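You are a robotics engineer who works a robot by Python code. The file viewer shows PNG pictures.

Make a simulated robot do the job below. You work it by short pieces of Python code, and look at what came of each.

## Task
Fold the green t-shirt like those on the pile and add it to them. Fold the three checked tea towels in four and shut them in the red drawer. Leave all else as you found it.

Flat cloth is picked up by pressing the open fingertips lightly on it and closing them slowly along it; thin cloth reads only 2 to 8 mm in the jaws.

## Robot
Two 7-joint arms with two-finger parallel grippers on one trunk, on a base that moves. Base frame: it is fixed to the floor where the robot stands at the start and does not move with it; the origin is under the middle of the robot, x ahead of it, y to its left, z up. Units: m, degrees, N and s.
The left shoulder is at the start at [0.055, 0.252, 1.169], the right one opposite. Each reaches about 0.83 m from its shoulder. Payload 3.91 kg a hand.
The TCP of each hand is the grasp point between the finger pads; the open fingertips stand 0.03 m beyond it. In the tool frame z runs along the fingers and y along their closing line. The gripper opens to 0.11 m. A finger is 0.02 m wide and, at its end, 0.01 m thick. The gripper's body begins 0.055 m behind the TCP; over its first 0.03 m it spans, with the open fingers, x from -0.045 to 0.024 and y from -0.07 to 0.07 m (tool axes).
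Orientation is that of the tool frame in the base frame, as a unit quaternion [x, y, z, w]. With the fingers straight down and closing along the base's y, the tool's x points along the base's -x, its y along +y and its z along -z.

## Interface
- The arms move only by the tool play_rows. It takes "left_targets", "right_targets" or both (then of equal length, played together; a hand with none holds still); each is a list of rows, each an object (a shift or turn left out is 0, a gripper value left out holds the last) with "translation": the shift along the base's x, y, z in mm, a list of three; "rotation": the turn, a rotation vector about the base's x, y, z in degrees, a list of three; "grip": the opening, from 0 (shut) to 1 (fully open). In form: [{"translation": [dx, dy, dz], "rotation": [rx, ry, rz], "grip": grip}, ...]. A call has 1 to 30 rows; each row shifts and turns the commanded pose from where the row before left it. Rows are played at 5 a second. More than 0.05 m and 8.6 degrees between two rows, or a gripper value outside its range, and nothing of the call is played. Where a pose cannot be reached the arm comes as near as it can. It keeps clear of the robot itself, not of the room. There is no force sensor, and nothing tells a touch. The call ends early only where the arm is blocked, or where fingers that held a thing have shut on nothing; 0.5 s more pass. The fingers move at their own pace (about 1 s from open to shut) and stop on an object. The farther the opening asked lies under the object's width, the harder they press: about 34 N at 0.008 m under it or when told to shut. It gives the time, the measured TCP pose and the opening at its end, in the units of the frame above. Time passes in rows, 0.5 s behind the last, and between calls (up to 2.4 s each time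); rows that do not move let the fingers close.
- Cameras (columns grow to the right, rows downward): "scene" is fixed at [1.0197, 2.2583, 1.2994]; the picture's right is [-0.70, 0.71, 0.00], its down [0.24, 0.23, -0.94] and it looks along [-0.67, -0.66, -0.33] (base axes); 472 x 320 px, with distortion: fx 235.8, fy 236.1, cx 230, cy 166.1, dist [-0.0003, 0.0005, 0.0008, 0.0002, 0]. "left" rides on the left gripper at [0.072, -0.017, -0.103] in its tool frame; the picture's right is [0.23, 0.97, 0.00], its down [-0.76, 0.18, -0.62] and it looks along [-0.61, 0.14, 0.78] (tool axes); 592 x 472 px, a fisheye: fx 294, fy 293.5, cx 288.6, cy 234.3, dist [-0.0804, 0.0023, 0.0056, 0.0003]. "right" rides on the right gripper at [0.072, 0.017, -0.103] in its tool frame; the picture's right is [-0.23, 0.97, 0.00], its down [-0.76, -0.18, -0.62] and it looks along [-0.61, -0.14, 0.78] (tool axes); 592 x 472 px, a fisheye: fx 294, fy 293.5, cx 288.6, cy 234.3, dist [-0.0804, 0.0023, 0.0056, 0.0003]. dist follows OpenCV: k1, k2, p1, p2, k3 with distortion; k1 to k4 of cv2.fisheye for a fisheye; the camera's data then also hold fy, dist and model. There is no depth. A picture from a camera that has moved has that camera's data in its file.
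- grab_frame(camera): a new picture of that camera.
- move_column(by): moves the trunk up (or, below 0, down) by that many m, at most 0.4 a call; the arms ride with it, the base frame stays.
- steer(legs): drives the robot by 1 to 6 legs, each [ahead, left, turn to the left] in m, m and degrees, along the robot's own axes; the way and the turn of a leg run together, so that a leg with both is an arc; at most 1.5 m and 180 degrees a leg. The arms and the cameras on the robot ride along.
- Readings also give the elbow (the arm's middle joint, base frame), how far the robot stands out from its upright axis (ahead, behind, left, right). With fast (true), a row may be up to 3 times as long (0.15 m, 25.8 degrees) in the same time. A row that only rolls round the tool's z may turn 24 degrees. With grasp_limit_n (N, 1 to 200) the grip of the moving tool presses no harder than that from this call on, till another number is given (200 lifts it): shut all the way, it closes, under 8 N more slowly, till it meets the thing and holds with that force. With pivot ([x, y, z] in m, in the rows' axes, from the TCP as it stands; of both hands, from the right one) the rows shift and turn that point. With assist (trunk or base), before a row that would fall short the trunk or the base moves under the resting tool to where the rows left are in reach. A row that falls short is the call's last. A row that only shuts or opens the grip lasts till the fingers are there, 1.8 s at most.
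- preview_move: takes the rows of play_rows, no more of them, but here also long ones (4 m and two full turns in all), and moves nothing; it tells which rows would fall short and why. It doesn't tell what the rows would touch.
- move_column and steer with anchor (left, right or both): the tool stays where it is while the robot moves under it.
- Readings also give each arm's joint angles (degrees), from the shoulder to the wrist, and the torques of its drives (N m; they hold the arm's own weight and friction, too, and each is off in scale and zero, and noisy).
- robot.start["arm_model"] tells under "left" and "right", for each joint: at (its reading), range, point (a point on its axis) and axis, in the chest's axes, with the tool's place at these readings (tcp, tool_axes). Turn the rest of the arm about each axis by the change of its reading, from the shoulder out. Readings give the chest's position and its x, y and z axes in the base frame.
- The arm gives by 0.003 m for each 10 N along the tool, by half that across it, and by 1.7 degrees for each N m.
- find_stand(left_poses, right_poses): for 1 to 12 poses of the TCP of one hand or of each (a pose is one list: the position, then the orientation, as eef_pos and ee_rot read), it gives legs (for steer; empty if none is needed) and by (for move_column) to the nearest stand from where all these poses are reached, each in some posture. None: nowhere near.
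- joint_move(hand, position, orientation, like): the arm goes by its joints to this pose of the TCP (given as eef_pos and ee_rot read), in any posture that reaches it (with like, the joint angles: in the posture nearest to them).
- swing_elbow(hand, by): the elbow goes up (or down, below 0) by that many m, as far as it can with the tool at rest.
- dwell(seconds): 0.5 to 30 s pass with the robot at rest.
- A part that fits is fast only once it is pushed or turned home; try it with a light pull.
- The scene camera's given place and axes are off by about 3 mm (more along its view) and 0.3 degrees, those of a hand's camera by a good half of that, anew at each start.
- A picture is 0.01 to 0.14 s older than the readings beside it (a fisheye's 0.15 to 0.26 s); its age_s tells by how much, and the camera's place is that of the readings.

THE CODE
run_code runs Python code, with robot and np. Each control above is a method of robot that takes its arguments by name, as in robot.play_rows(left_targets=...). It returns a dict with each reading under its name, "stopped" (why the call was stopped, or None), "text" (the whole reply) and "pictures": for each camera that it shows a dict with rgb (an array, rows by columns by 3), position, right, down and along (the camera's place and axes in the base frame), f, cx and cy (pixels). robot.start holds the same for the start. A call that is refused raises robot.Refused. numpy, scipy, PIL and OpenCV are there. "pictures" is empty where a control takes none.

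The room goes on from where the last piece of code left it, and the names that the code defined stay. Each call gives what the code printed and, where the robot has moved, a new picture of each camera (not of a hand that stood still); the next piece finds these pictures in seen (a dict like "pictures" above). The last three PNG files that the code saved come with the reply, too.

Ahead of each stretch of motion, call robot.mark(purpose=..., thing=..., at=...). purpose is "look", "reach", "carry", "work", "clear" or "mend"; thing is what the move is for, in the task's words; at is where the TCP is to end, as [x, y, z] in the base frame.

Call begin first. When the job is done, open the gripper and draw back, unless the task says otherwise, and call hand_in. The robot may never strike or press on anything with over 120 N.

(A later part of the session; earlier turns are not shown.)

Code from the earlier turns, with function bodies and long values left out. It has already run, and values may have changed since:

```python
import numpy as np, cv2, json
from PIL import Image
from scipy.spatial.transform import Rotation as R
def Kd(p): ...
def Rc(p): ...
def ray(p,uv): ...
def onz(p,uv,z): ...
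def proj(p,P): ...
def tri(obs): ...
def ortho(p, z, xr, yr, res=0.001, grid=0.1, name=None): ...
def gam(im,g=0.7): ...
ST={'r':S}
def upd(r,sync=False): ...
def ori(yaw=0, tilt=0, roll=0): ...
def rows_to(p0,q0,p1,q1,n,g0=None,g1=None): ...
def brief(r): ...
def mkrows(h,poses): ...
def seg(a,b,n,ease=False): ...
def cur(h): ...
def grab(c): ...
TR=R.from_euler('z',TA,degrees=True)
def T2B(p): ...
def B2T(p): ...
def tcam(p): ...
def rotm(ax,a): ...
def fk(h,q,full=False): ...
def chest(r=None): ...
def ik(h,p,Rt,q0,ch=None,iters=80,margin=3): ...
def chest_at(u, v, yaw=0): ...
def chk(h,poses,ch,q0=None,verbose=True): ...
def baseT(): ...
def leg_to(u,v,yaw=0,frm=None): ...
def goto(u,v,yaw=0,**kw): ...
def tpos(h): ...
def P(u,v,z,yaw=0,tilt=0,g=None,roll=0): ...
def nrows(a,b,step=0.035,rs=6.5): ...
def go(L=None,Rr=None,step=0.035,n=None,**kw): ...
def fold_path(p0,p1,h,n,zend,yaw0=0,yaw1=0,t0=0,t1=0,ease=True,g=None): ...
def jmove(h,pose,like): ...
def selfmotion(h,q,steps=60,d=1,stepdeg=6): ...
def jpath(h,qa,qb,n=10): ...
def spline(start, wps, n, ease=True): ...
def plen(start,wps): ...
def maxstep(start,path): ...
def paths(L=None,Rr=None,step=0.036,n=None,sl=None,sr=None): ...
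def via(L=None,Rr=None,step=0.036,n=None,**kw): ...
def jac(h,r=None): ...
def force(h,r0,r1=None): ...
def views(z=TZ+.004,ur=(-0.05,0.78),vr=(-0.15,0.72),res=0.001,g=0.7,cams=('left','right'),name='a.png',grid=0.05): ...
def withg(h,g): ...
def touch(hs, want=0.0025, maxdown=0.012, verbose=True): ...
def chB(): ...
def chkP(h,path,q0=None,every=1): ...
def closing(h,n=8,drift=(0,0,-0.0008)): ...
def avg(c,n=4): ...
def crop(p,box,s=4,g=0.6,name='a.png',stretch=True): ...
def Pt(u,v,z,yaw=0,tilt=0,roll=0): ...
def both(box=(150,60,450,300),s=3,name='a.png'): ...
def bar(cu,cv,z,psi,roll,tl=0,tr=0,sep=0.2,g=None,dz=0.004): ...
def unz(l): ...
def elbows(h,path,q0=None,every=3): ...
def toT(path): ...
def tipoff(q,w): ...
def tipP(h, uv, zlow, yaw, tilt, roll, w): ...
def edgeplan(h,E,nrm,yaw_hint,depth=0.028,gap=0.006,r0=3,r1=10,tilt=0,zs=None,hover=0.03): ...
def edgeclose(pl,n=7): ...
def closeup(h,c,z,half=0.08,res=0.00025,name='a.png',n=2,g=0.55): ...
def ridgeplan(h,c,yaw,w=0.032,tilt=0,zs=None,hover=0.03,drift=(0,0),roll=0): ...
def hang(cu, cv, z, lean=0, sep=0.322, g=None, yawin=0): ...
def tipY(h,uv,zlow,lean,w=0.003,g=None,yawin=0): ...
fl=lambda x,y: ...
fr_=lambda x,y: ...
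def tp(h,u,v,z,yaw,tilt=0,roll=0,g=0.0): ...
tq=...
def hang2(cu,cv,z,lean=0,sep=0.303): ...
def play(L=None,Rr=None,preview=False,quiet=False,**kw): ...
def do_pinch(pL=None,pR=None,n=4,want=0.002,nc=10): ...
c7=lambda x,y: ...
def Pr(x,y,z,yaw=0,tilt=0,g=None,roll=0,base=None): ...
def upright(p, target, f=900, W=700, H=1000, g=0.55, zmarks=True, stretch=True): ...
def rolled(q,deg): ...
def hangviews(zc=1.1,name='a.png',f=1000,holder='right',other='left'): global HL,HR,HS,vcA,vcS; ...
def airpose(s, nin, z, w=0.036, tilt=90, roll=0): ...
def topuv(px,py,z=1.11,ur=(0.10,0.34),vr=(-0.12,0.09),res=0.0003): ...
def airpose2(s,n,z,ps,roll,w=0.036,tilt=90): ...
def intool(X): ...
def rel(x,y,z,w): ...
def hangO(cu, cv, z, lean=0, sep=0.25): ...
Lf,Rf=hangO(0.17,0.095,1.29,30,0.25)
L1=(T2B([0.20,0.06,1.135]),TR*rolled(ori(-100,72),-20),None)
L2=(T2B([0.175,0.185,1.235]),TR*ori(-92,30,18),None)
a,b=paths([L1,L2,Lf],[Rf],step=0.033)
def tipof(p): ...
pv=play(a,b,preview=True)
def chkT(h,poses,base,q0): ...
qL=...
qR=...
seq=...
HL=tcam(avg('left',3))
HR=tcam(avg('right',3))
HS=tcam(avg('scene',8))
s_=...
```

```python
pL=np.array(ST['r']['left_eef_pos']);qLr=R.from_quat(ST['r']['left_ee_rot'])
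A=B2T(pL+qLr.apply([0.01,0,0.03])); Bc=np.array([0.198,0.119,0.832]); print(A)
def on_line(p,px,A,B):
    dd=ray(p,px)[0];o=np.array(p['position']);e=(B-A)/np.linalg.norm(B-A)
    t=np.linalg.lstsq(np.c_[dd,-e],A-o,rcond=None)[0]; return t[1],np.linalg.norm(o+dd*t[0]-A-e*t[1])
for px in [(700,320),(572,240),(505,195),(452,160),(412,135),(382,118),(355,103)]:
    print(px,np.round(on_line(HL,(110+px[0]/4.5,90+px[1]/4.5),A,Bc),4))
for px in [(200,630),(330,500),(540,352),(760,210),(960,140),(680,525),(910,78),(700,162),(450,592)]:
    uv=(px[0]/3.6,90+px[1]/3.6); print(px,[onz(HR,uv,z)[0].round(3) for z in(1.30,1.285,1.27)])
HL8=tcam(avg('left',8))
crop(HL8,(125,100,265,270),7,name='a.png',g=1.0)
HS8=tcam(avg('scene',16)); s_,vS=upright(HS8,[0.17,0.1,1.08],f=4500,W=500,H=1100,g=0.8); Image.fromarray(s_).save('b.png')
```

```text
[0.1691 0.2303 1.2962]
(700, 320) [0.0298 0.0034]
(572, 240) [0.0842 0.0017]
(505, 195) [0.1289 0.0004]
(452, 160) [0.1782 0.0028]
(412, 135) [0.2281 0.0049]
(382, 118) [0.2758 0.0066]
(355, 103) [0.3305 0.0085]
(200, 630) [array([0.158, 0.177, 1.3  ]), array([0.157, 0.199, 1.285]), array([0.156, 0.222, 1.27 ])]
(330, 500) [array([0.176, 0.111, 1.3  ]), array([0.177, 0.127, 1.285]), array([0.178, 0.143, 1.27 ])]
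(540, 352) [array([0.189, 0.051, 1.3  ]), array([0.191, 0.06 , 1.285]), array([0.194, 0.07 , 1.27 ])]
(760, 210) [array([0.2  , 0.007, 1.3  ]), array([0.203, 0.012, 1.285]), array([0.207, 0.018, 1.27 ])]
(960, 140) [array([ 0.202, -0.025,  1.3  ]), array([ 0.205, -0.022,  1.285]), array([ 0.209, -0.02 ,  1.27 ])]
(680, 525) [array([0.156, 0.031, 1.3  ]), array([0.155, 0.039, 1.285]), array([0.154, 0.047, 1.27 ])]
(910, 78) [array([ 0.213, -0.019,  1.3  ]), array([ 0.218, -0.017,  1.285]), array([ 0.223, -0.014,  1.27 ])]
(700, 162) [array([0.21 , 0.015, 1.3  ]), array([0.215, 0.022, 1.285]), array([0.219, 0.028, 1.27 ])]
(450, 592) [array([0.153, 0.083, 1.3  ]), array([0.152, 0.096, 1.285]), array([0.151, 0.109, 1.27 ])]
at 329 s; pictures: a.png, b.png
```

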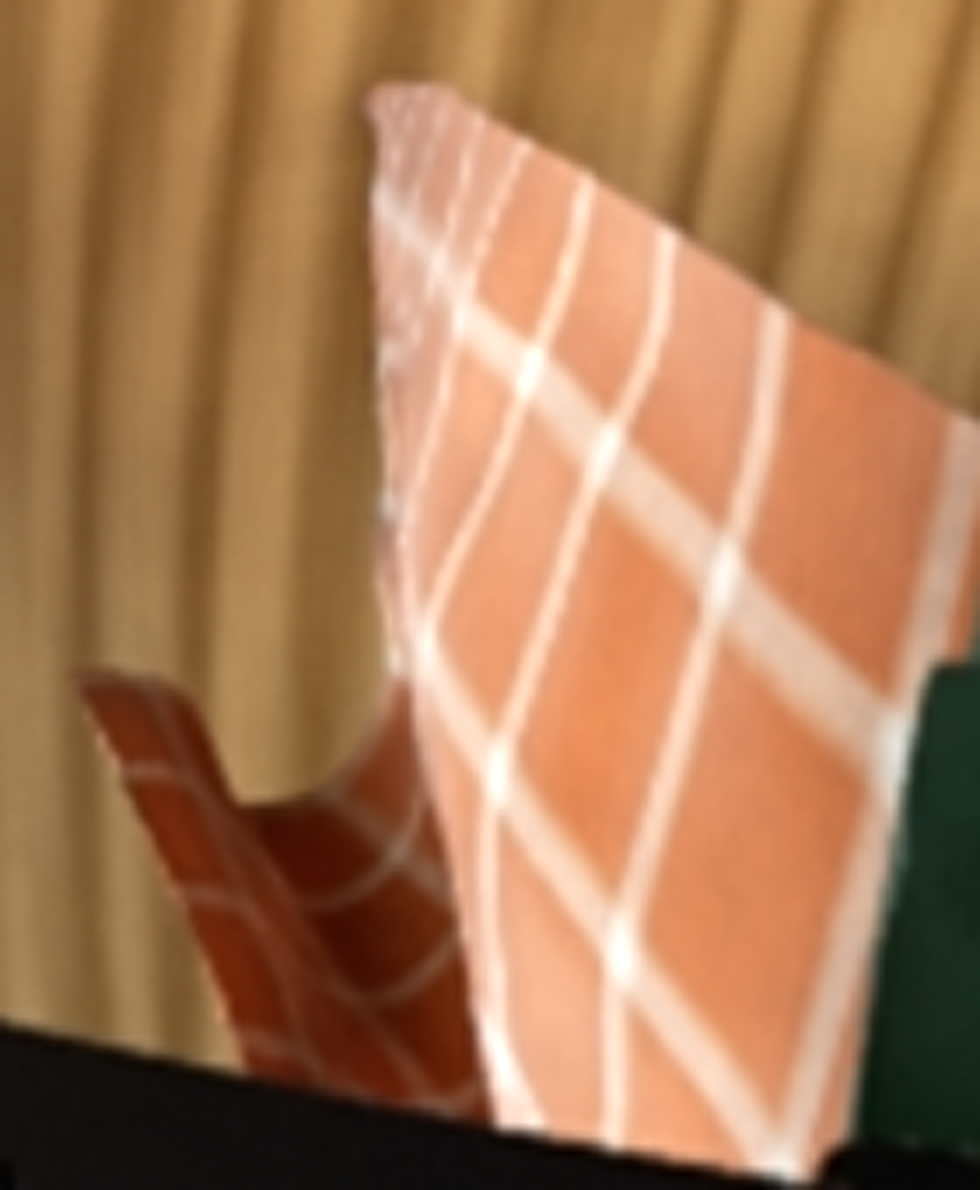

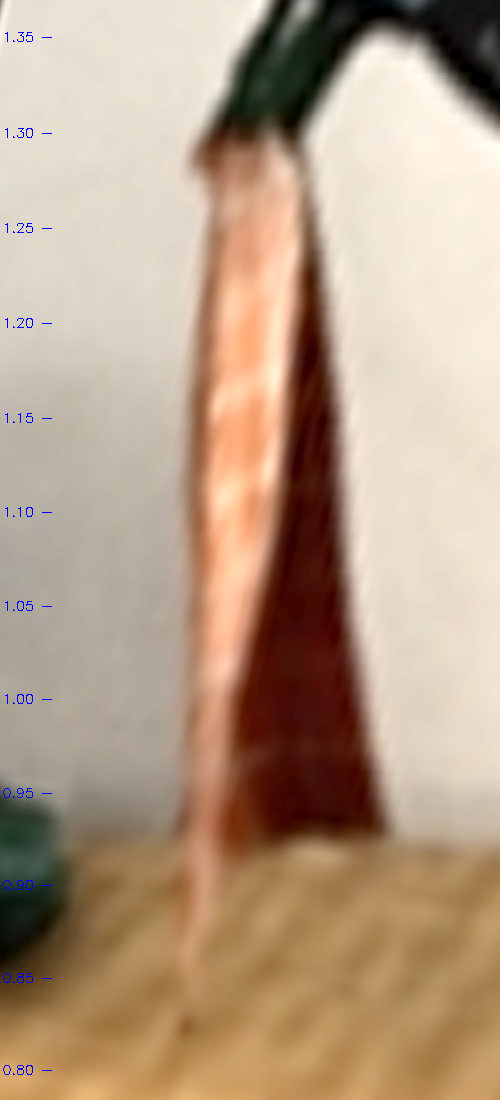

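```python
def hangO(u,z,lean,vl=0.26,sep=0.255,dz=-0.045,du=0.0):
    return tq('left',u,vl,z,-90,0,lean),tq('right',u+du,vl-sep,z+dz,180,-lean,0)
robot.mark(purpose='work',thing='orange tea towel',at=[float(x) for x in hangO(-0.045,1.17,12)[0][0]])
goto(-0.36,0.10,0)
L,Rr=unz([hangO(0.03,1.295,27),hangO(-0.035,1.26,20),hangO(-0.05,1.19,12)])
pv=via(L,Rr,preview=True); print(pv['text'][:200])
if 'every row' in pv['text']:
    via(L,Rr,step=0.028)
HL=tcam(avg('left',3)); HR=tcam(avg('right',3)); HS=tcam(avg('scene',8))
s_,vS=upright(HS,[-0.05,0.1,0.95],f=3000,W=450,H=800)
Image.fromarray(np.hstack([cv2.resize(np.vstack([gam(HL['rgb'],.7),gam(HR['rgb'],.7)]),None,fx=800/944,fy=800/944),s_])).save('a.png')
```

```text
t=330.9 stopped=None base=[0.2425, 0.0095, -12.7] chest=[0.2812, 0.0038, 1.1762]
 left p=[0.7122 0.0514 1.3216] w=0.0018 q=[151.0, 33.4, -77.4, 102.3, 99.7, -105.0, -18.6] elbow=[0.6131, 0.3498, 1.352] err=[0. 0. 0.]
 right p=[ 0.6587 -0.1922  1.3205] w=0.0048 q=[150.0, 28.0, -76.6, 99.8, 98.6, -105.2, -105.6] elbow=[0.4512, -0.4272, 1.3569] err=[0. 0. 0.]
baseT [-0.3616  0.0959 -0.1   ]
PREVIEW right hand would fall short: row 2, 3, 4, 5, 6 (row 2: the arm would meet the robot's body; short by 0.03 m and 1.0 degrees; another posture of the arm reaches the last pose; with assist the robot looks for a place from which the rows are in reach)
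right hand would fall short: row 2, 3, 4, 5, 6 (row 2: the arm would meet the robot's body; short by 0.03 m and 1.0 degrees; another posture of the arm reaches the last pose; with assist the robot loo
at 331 s; pictures: scene, right, left, a.png
```

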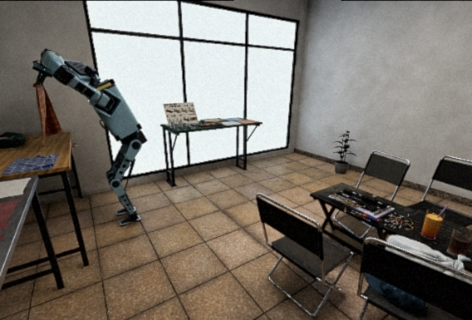

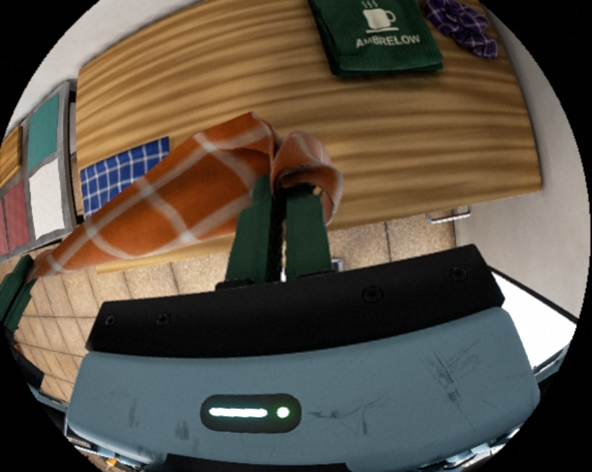

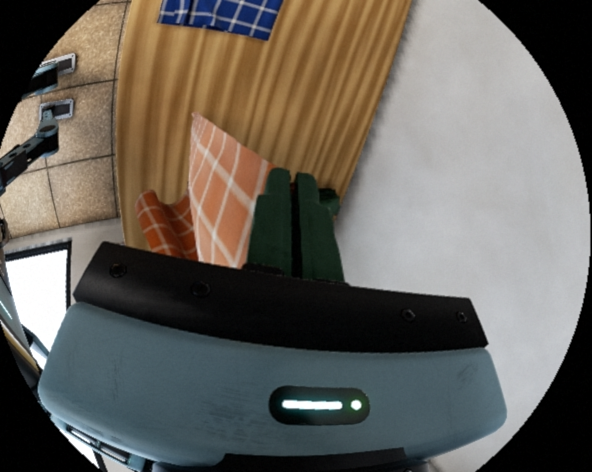

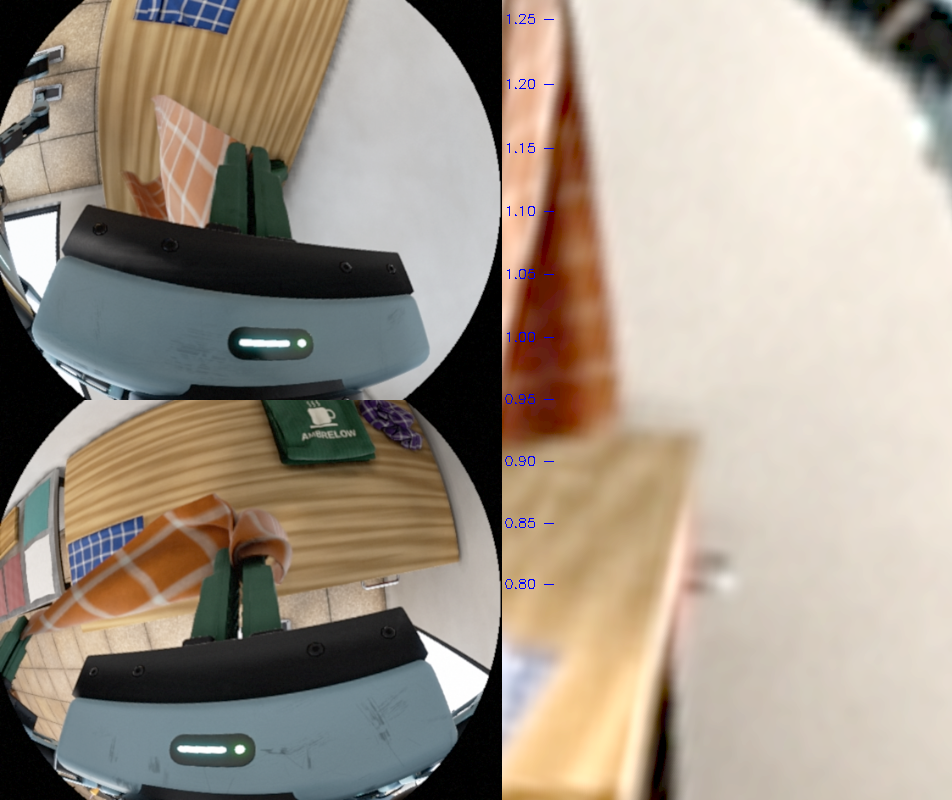

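```python
for name,seq in [('a',[hangO(0.05,1.28,22),hangO(0.0,1.24,12),hangO(-0.04,1.17,3)]),
                 ('b',[hangO(0.06,1.28,22,vl=0.23),hangO(0.0,1.24,12,vl=0.23),hangO(-0.04,1.17,3,vl=0.23)]),
                 ('c',[hangO(0.095,1.28,24)]),('d',[hangO(0.095,1.28,24),hangO(0.05,1.25,18),hangO(0.045,1.19,10)])]:
    L,Rr=unz(seq); pv=via(L,Rr,preview=True,quiet=True,step=0.028); print(name,pv['text'][:260].replace('\n',' '))
```

```text
PREVIEW right hand would fall short: row 3, 4, 5, 6, 7 (row 3: the arm would meet the robot's body; short by 0.03 m and 3.0 degrees; another posture of the arm reaches the last pose; with assist the robot looks for a place from which the rows are in reach)
a right hand would fall short: row 3, 4, 5, 6, 7 (row 3: the arm would meet the robot's body; short by 0.03 m and 3.0 degrees; another posture of the arm reaches the last pose; with assist the robot looks for a place from which the rows are in reach)
PREVIEW every row is in reach
b every row is in reach
PREVIEW every row is in reach
c every row is in reach
PREVIEW every row is in reach
d every row is in reach
at 334 s; pictures: scene
```

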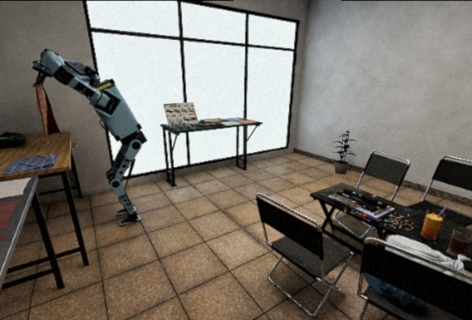

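```python
for seq in ([hangO(0.05,1.285,22,vl=0.232,dz=-0.035),hangO(-0.02,1.265,13,vl=0.228),hangO(-0.05,1.18,4,vl=0.24)],
            [hangO(0.05,1.285,22,vl=0.228,dz=-0.035),hangO(-0.02,1.26,12,vl=0.22),hangO(-0.05,1.18,3,vl=0.225)],
            [hangO(0.06,1.285,22,vl=0.228,dz=-0.04),hangO(-0.005,1.25,12,vl=0.22),hangO(-0.045,1.17,3,vl=0.225)]):
    L,Rr=unz(seq); pv=via(L,Rr,preview=True,quiet=True,step=0.026)
    if 'every row' in pv['text']:
        via(L,Rr,step=0.026); break
HL=tcam(avg('left',3)); HR=tcam(avg('right',3)); HS=tcam(avg('scene',8))
s_,vS=upright(HS,[-0.05,0.1,0.95],f=3000,W=450,H=800)
Image.fromarray(np.hstack([cv2.resize(np.vstack([gam(HL['rgb'],.7),gam(HR['rgb'],.7)]),None,fx=800/944,fy=800/944),s_])).save('a.png')
```

```text
PREVIEW right hand would fall short: row 4, 5 (row 4: the arm would meet the robot's body; short by 0.022 m and 3.0 degrees; another posture of the arm reaches the last pose; with assist the robot looks for a place from which the rows are in reach)
PREVIEW right hand would fall short: row 4, 5 (row 4: the arm would meet the robot's body; short by 0.007 m and 1.0 degrees; another posture of the arm reaches the last pose; with assist the robot looks for a place from which the rows are in reach)
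PREVIEW every row is in reach
t=338.3 stopped=None base=[0.2423, 0.0096, -12.7] chest=[0.2803, 0.0042, 1.1751]
 left p=[0.5764 0.0668 1.2009] w=0.0018 q=[144.1, 36.5, -76.8, 123.9, 125.0, -100.5, 3.5] elbow=[0.6291, 0.3619, 1.317] err=[-1.7  0.1  0.3]
 right p=[ 0.5208 -0.181   1.1562] w=0.0048 q=[138.1, 37.5, -77.7, 129.4, 119.2, -97.8, -84.2] elbow=[0.4509, -0.477, 1.29] err=[-1.7  1.1  0.7]
at 339 s; pictures: scene, right, left, a.png
```

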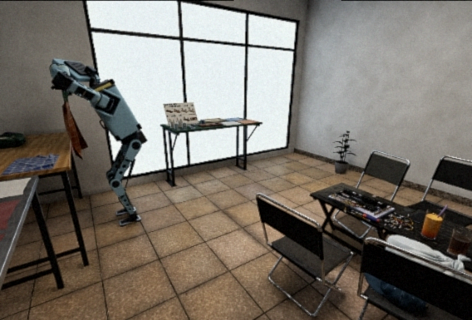

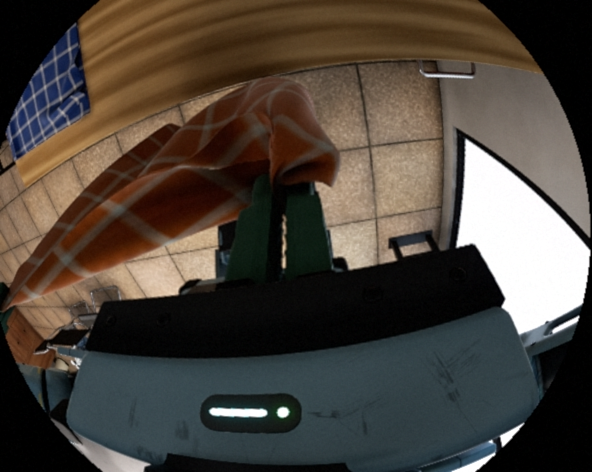

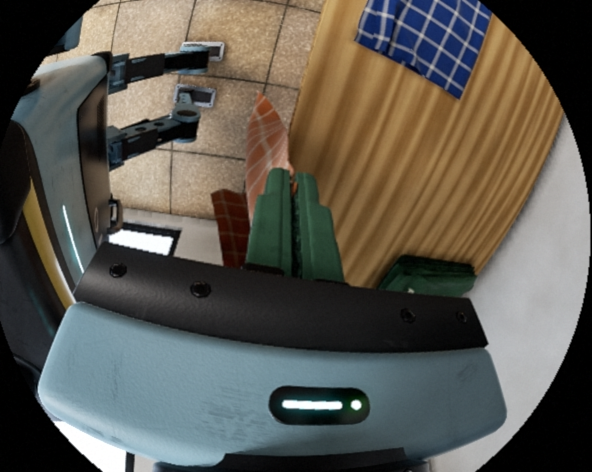

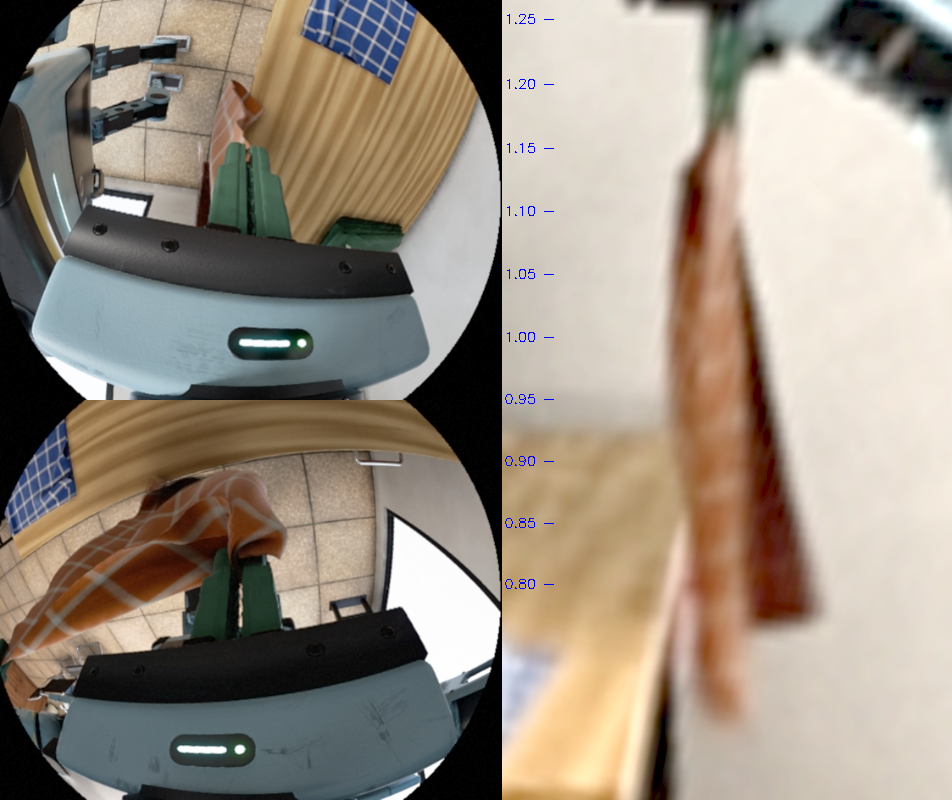

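```python
def dragO(u,z,lean,vl=0.26,lag=0.06,el=None):
    el=np.arctan2(z-0.80,max(u,1e-3)) if el is None else np.radians(el)
    return hangO(u,z,lean,vl=vl,sep=0.254,dz=-lag*np.sin(el),du=-lag*np.cos(el))
L,Rr=unz([dragO(-0.03,1.07,3,vl=0.24),dragO(0.04,1.0,3,vl=0.255),dragO(0.16,0.98,5)])
pv=via(L,Rr,preview=True,quiet=True,step=0.028)
if 'every row' in pv['text']: via(L,Rr,step=0.028)
HL=tcam(avg('left',3)); HR=tcam(avg('right',3)); HS=tcam(avg('scene',8))
s_,vS=upright(HS,[0.03,0.1,0.85],f=3000,W=450,H=800)
Image.fromarray(np.hstack([cv2.resize(np.vstack([gam(HL['rgb'],.7),gam(HR['rgb'],.7)]),None,fx=800/944,fy=800/944),s_])).save('a.png')
```

```text
PREVIEW every row is in reach
t=343.8 stopped=None base=[0.2423, 0.0096, -12.7] chest=[0.2803, 0.0043, 1.1765]
 left p=[0.7834 0.0561 1.0102] w=0.0018 q=[120.0, 36.5, -93.2, 101.1, 90.3, -87.5, -25.2] elbow=[0.669, 0.3532, 1.1991] err=[-1.4 -0.3 -0.7]
 right p=[ 0.689  -0.1819  0.966 ] w=0.0048 q=[117.1, 28.0, -96.6, 105.3, 86.9, -83.5, -102.8] elbow=[0.5129, -0.4401, 1.1839] err=[-1.5  0.9  0.1]
at 344 s; pictures: scene, right, left, a.png
```

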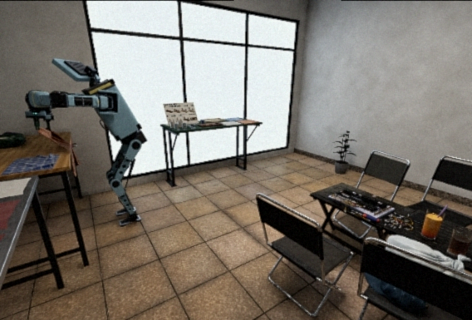

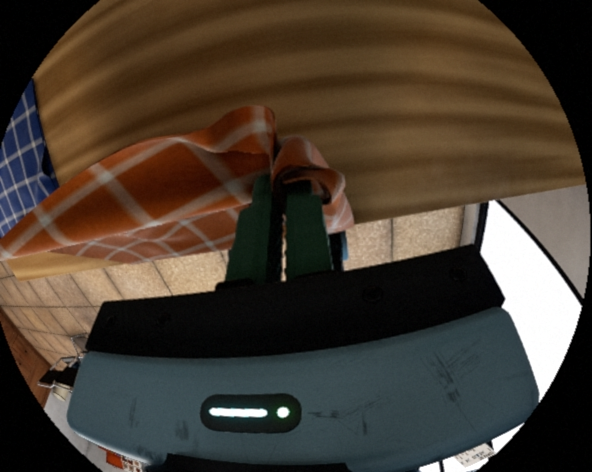

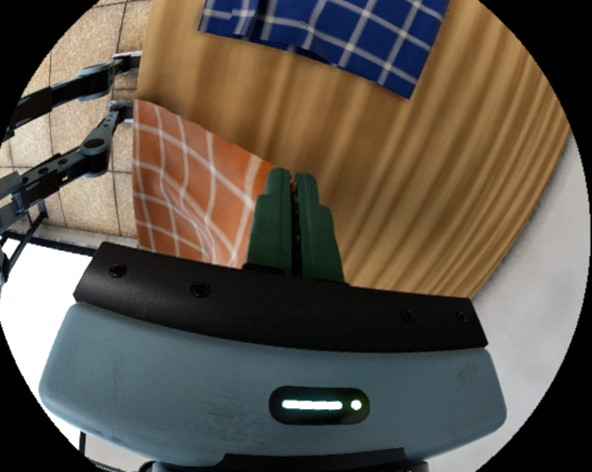

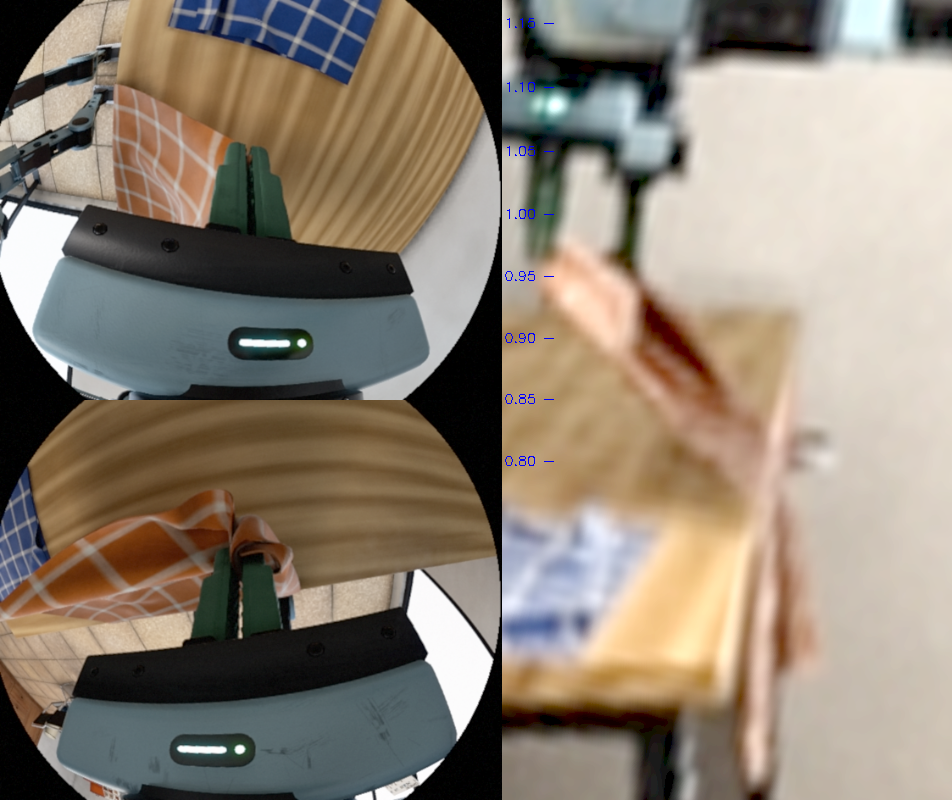

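```python
Image.fromarray(np.vstack([gam(ortho(c,0.802,(-0.08,0.2),(-0.2,0.42),0.0006,0.05),0.6) for c in (HL,HR)])).save('a.png')
crop(HR,(200,90,400,280),5,name='b.png')
```

```text
at 344 s; pictures: a.png, b.png
```

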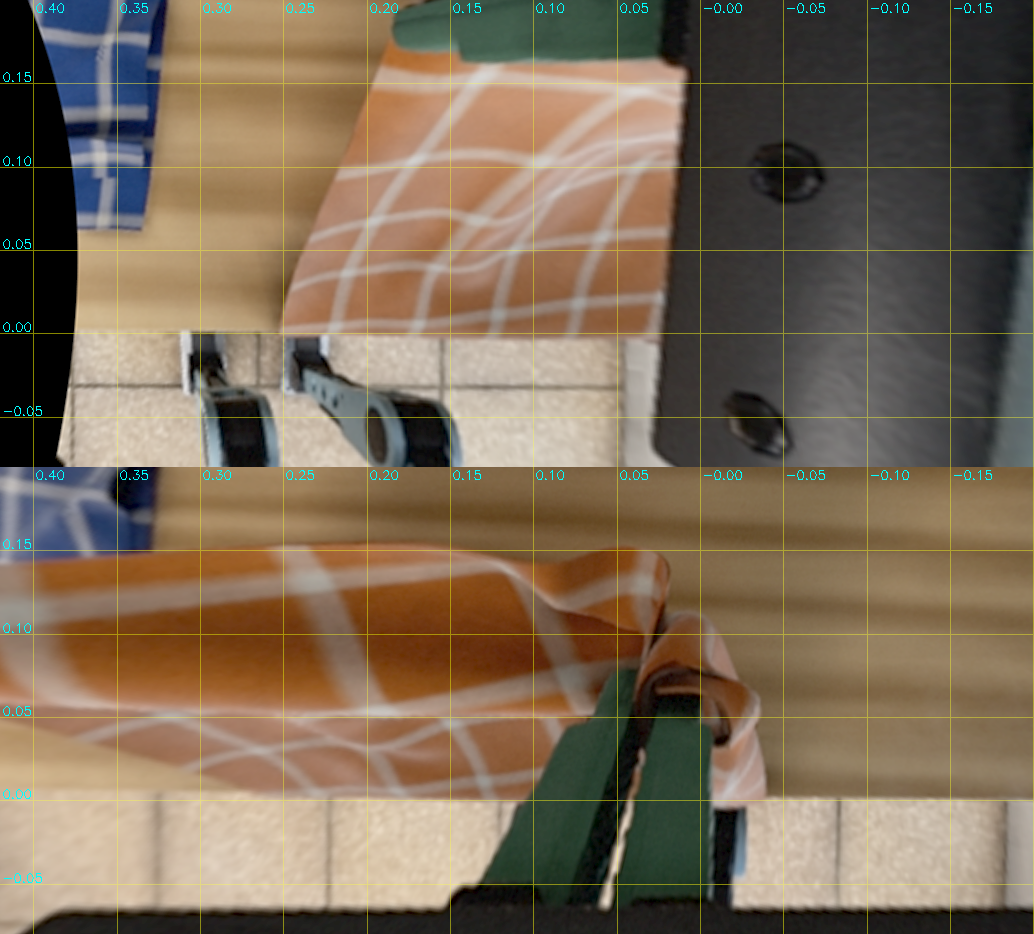

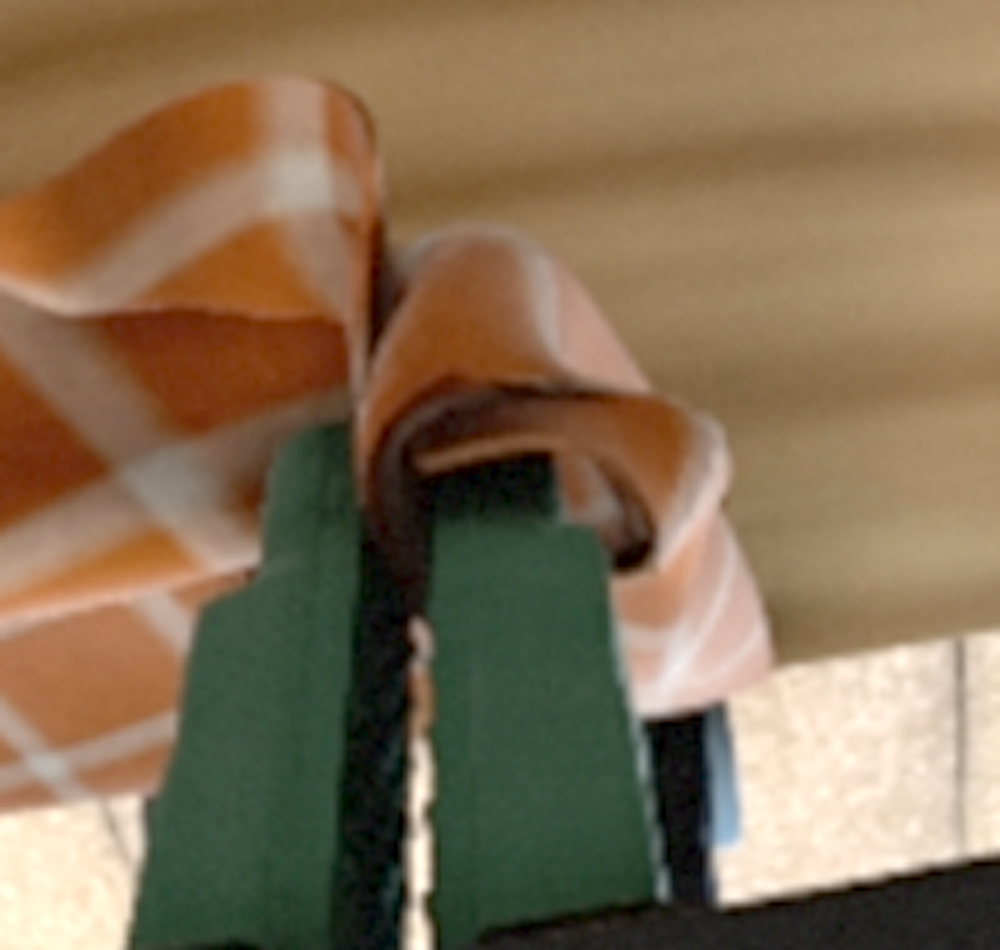

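```python
def dragO2(u,z,lean,tl=0,yr=180,rr=0,vl=0.26,lag=0.06,el=None,sep=0.254):
    el=np.arctan2(z-0.80,max(u,1e-3)) if el is None else np.radians(el)
    return tq('left',u,vl,z,-90,tl,lean),tq('right',u-lag*np.cos(el),vl-sep,z-lag*np.sin(el),yr,-lean,rr)
L,Rr=unz([dragO2(0.19,0.99,5,tl=22,yr=205)])
pv=via(L,Rr,preview=True,quiet=True,n=5)
if 'every row' in pv['text']: via(L,Rr,n=5)
HL=tcam(avg('left',4)); HR=tcam(avg('right',3))
Image.fromarray(np.vstack([gam(ortho(c,0.802,(-0.08,0.2),(-0.2,0.42),0.0006,0.05),0.6) for c in (HL,HR)])).save('a.png')
crop(HL,(100,90,300,280),5,name='b.png')
```

```text
PREVIEW every row is in reach
t=347.3 stopped=None base=[0.2423, 0.0096, -12.7] chest=[0.2803, 0.0046, 1.1758]
 left p=[0.815  0.0612 1.0221] w=0.0018 q=[114.0, 44.4, -85.5, 95.3, 100.9, -74.7, -40.7] elbow=[0.6528, 0.395, 1.172] err=[-1.7  0.4 -0.3]
 right p=[ 0.7159 -0.1893  0.9785] w=0.0048 q=[117.8, 27.8, -95.4, 99.3, 89.6, -82.3, -133.7] elbow=[0.5141, -0.439, 1.187] err=[-1.4  0.6  0.2]
at 347 s; pictures: scene, right, left, a.png, b.png
```

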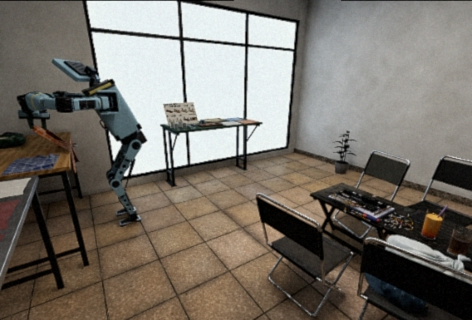

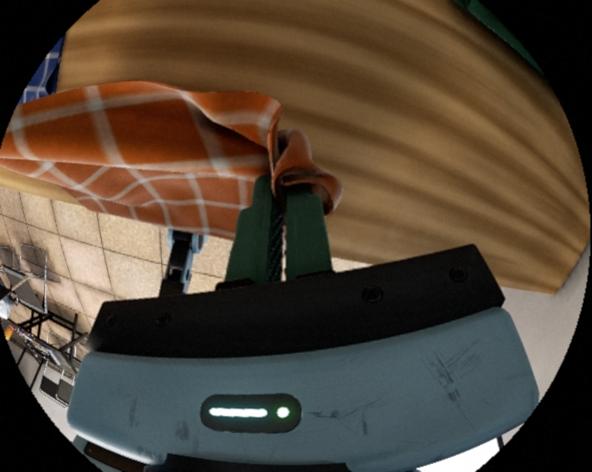

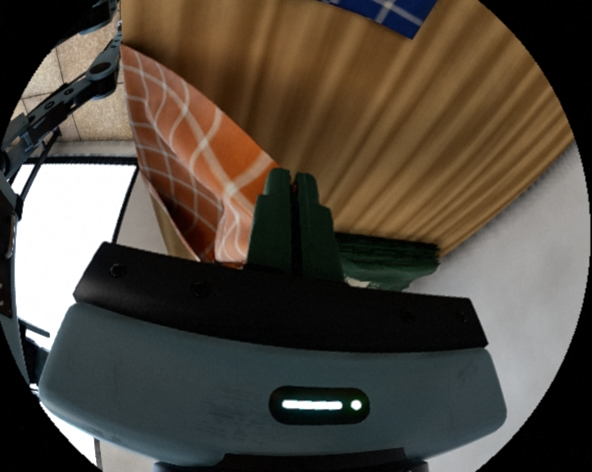

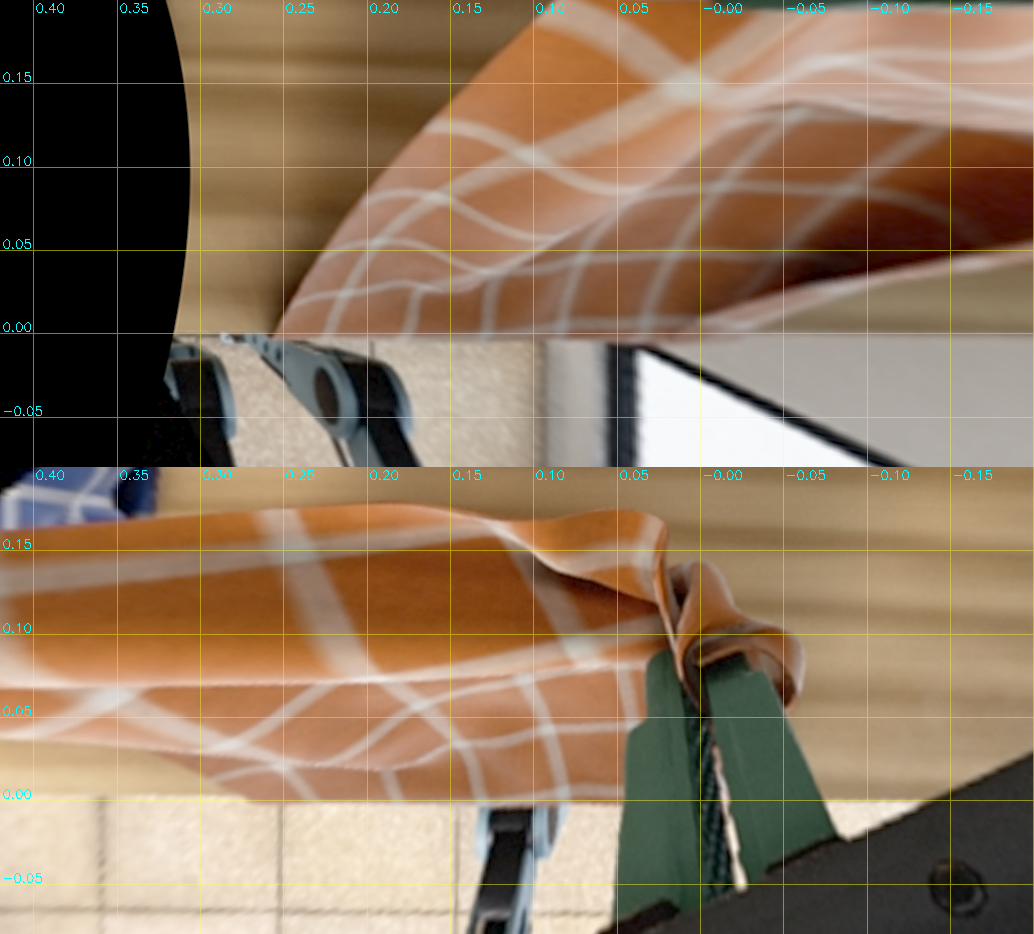

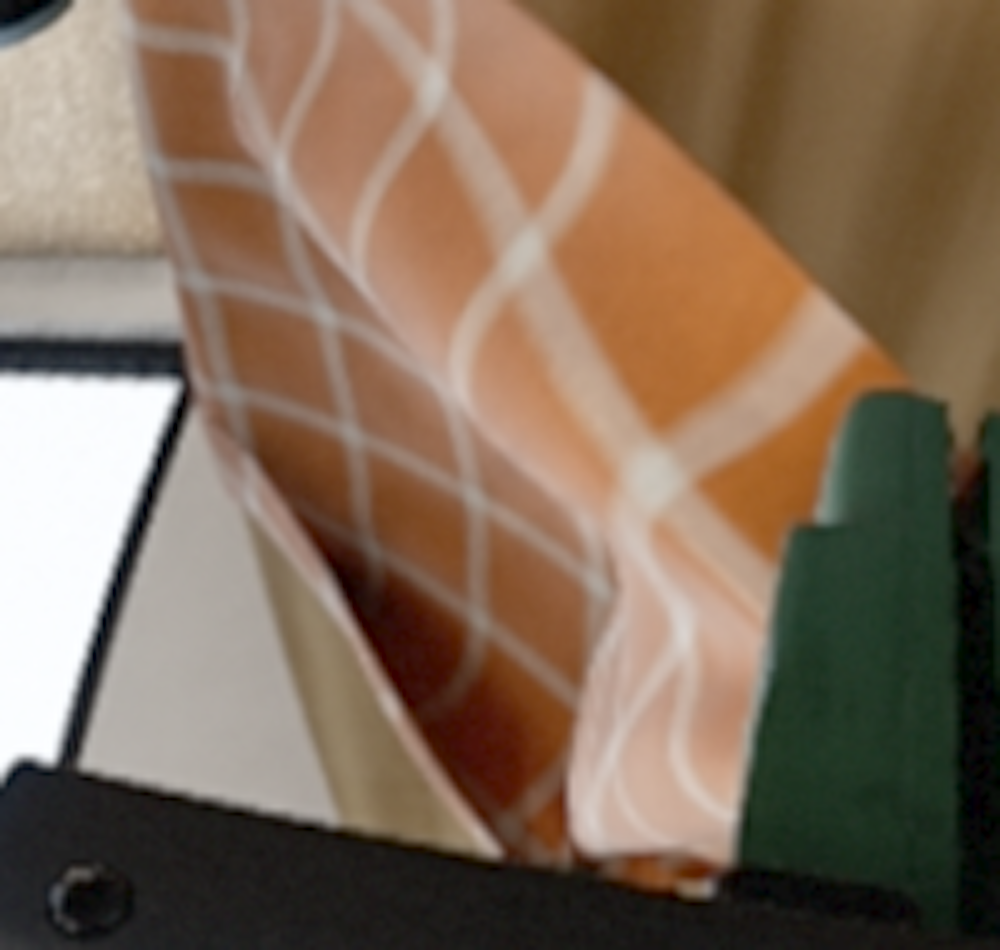

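```python
L1=[tq('left',0.165,0.24,1.15,-90,10,16),tq('left',0.15,0.215,1.30,-90,0,32)]
R1=[tq('right',0.135,0.015,1.04,190,-8),tq('right',0.13,0.045,1.115,170,-12)]
a,b=paths(L1,R1,step=0.034)
print([round(float(np.linalg.norm(tipof(x)-tipof(y))),3) for x,y in zip(a,b)])
Lh=tq('left',0.155,0.20,1.365,-90,0,42)
Rop=(b[-1][0],b[-1][1],0.045/0.11)
Rl=[tp('right',0.14,-0.02,1.125,145,10,-8,0.045),P(0.18,-0.02,1.06,100,85,0.036)]
a2,b2=paths([Lh],Rl,step=0.036,sl=(a[-1][0],a[-1][1],0.0),sr=Rop)
A=a+[a[-1]]*2+a2; Bq=b+[(b[-1][0],b[-1][1],0.025/0.11),Rop]+b2
print(len(a),len(a2))
elbows('left',A,every=5);elbows('right',Bq,every=4)
pv=play(A[:30],Bq[:30],preview=True); print(pv['text'][:300])
```

```text
[0.26, 0.257, 0.253, 0.25, 0.246, 0.245, 0.245, 0.247, 0.251, 0.255]
10 19
left 1 [0.183 0.268 1.042] [116.  44. -85.  97. 100. -76. -39.] 0.0mm elbow [-0.044  0.56   1.183]
left 6 [0.151 0.239 1.215] [137.  36. -82.  99.  99. -93. -26.] 0.0mm elbow [-0.044  0.523  1.287]
left 11 [0.134 0.215 1.332] [ 151.   27.  -81.   92.   95. -102.  -24.] 0.0mm elbow [-0.061  0.477  1.359]
left 16 [0.134 0.213 1.342] [ 152.   27.  -81.   91.   94. -101.  -25.] 0.0mm elbow [-0.063  0.474  1.363]
left 21 [0.134 0.208 1.361] [ 153.   26.  -80.   90.   93. -101.  -25.] 0.0mm elbow [-0.067  0.468  1.372]
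left 26 [0.135 0.203 1.381] [ 155.   24.  -80.   88.   91. -101.  -26.] 0.0mm elbow [-0.072  0.461  1.381]
left 31 [0.135 0.2   1.395] [ 156.   24.  -80.   87.   90. -101.  -27.] 0.0mm elbow [-0.075  0.457  1.386]
right 1 [0.143 0.005 0.994] [ 119.   28.  -95.  100.   90.  -84. -131.] 0.2mm elbow [ 0.    -0.283  1.196]
right 5 [0.13  0.016 1.08 ] [ 128.   27.  -90.  101.   96.  -90. -113.] 0.0mm elbow [-0.005 -0.276  1.243]
right 9 [0.125 0.041 1.14 ] [135.  21. -89.  97.  99. -95. -96.] 0.2mm elbow [-0.006 -0.244  1.283]
right 13 [0.126 0.036 1.149] [135.  22. -88.  96. 101. -96. -93.] 0.1mm elbow [-0.008 -0.248  1.286]
right 17 [ 0.14 -0.02  1.16] [132.  30. -85.  90. 111. -97. -88.] 0.2mm elbow [-0.021 -0.297  1.266]
right 21 [ 0.146 -0.026  1.154] [124.  36. -81.  84. 125. -91. -82.] 0.0mm elbow [-0.026 -0.325  1.226]
right 25 [ 0.159 -0.024  1.122] [111.  41. -76.  82. 139. -79. -80.] 0.0mm elbow [-0.036 -0.35   1.161]
right 29 [ 0.174 -0.021  1.078] [ 96.  42. -71.  81. 152. -69. -84.] 0.0mm elbow [-0.052 -0.357  1.098]
right 31 [ 0.18 -0.02  1.06] [ 91.  42. -69.  80. 157. -66. -86.] 0.0mm elbow [-0.057 -0.356  1.076]
PREVIEW every row is in reach
every row is in reach
at 348 s; pictures: scene
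```

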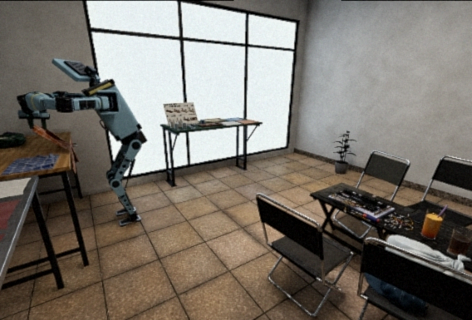

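```python
robot.mark(purpose='mend',thing='orange tea towel',at=[float(x) for x in Rl[-1][0]])
k=len(a)+2
play(A[:k],Bq[:k],quiet=True)
p1=grab('right')
a2,b2=paths([Lh],Rl,step=0.04)
play(a2,b2)
hangviews(1.08,f=600,holder='left',other='right')
Image.fromarray(np.hstack([gam(p1['rgb'],.7),gam(HR['rgb'],.7)])).save('b.png')
```

```text
t=355.5 stopped=None base=[0.2423, 0.0096, -12.7] chest=[0.2804, 0.0043, 1.1757]
 left p=[0.7486 0.0031 1.3955] w=0.0018 q=[156.9, 23.8, -80.6, 87.2, 90.5, -100.1, -26.3] elbow=[0.5989, 0.3, 1.388] err=[-1.2  0.3  0.5]
 right p=[ 0.7439 -0.2225  1.0609] w=0.0357 q=[83.5, 39.6, -56.3, 80.5, 146.3, -69.1, -79.0] elbow=[0.438, -0.4881, 1.045] err=[-1.9 -0.7  0.9]
tip [0.1538 0.2001 1.3732]
at 356 s; pictures: scene, right, left, a.png, b.png
```

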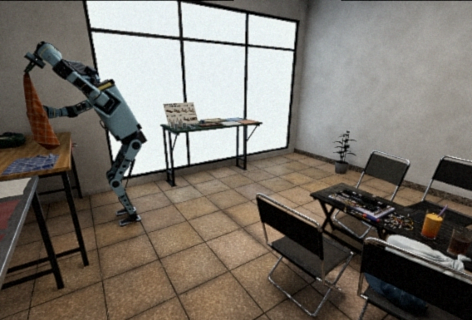

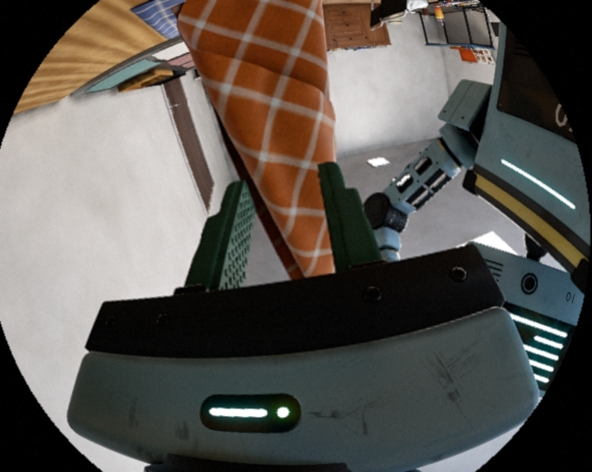

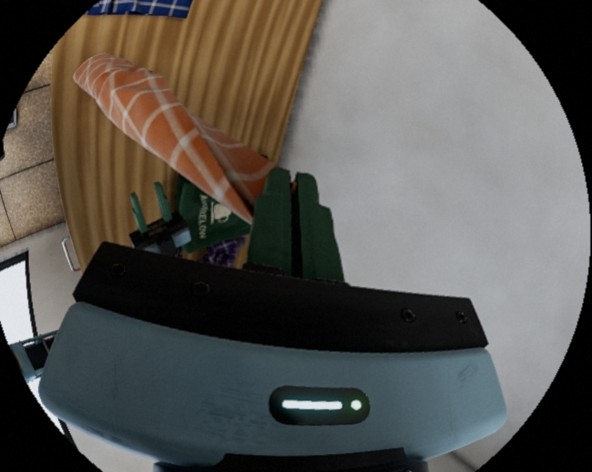

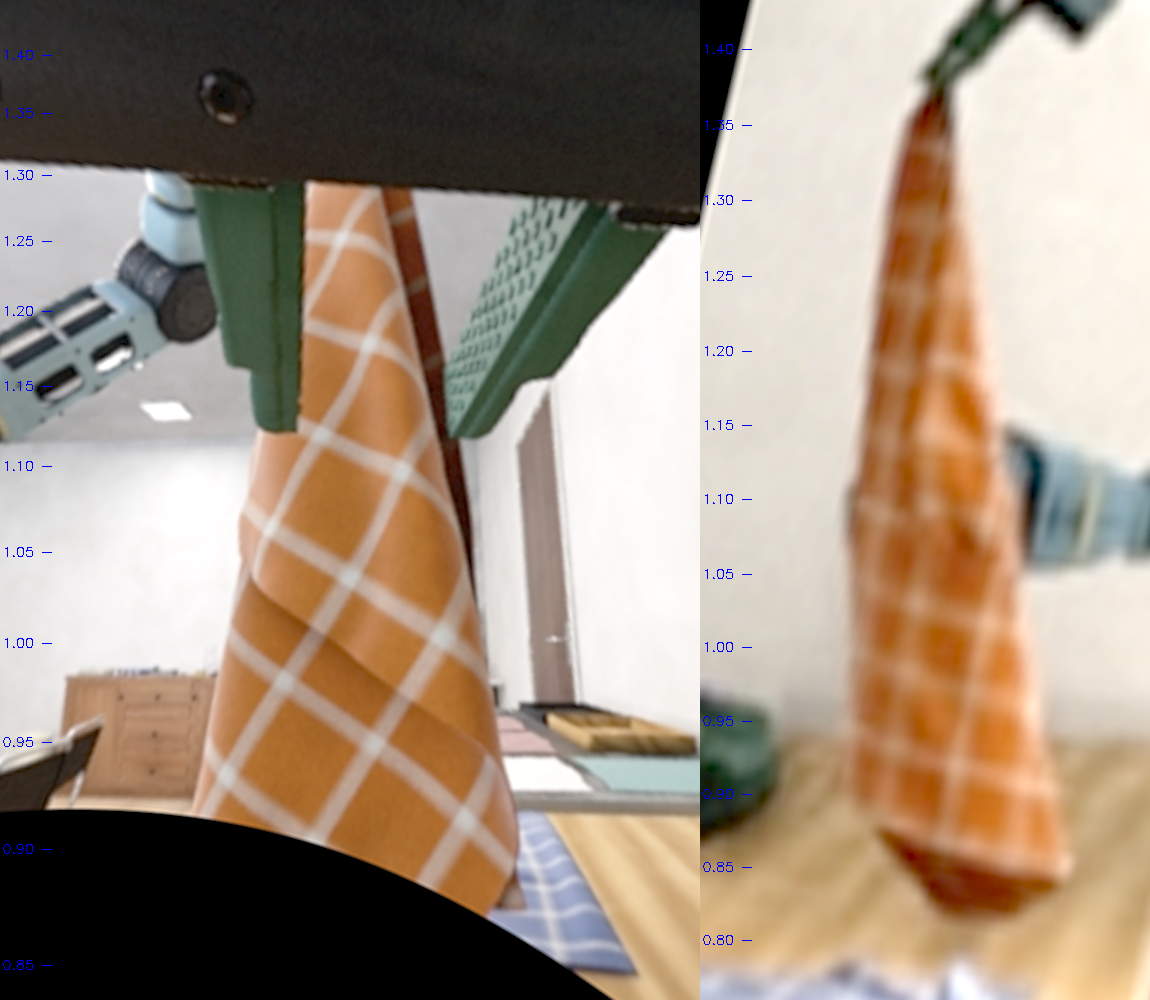

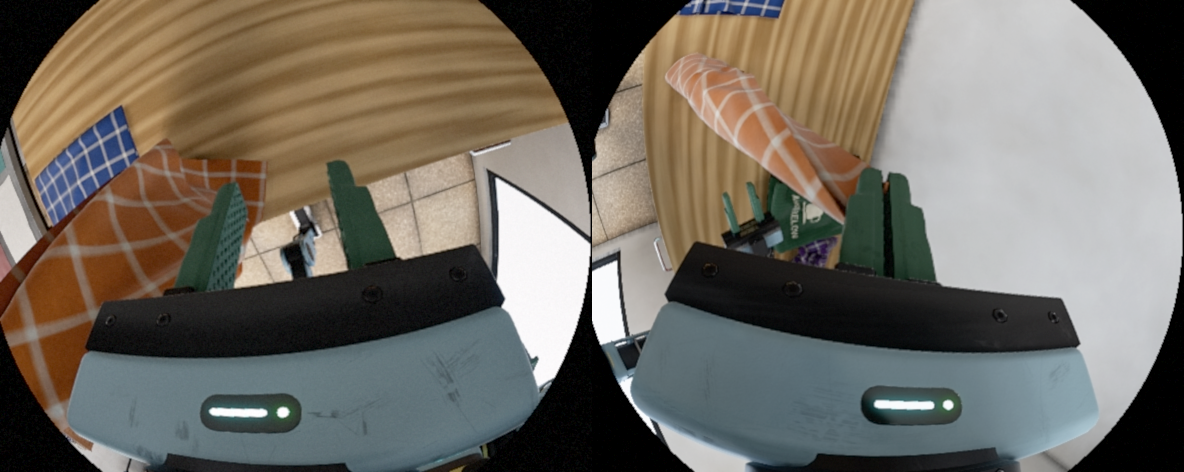

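```python
HLf=tcam(avg('left',8))
crop(HLf,(60,40,300,240),5,name='a.png',g=0.9)
HS8=tcam(avg('scene',20)); s_,vS=upright(HS8,[0.155,0.2,1.08],f=4000,W=500,H=1100,g=0.8)
HRr=tcam(avg('right',8)); r_,vA=upright(HRr,[0.13,0.2,1.05],f=1100,W=600,H=1100,g=0.8)
Image.fromarray(np.hstack([r_,s_])).save('b.png')
```

```text
at 356 s; pictures: a.png, b.png
```

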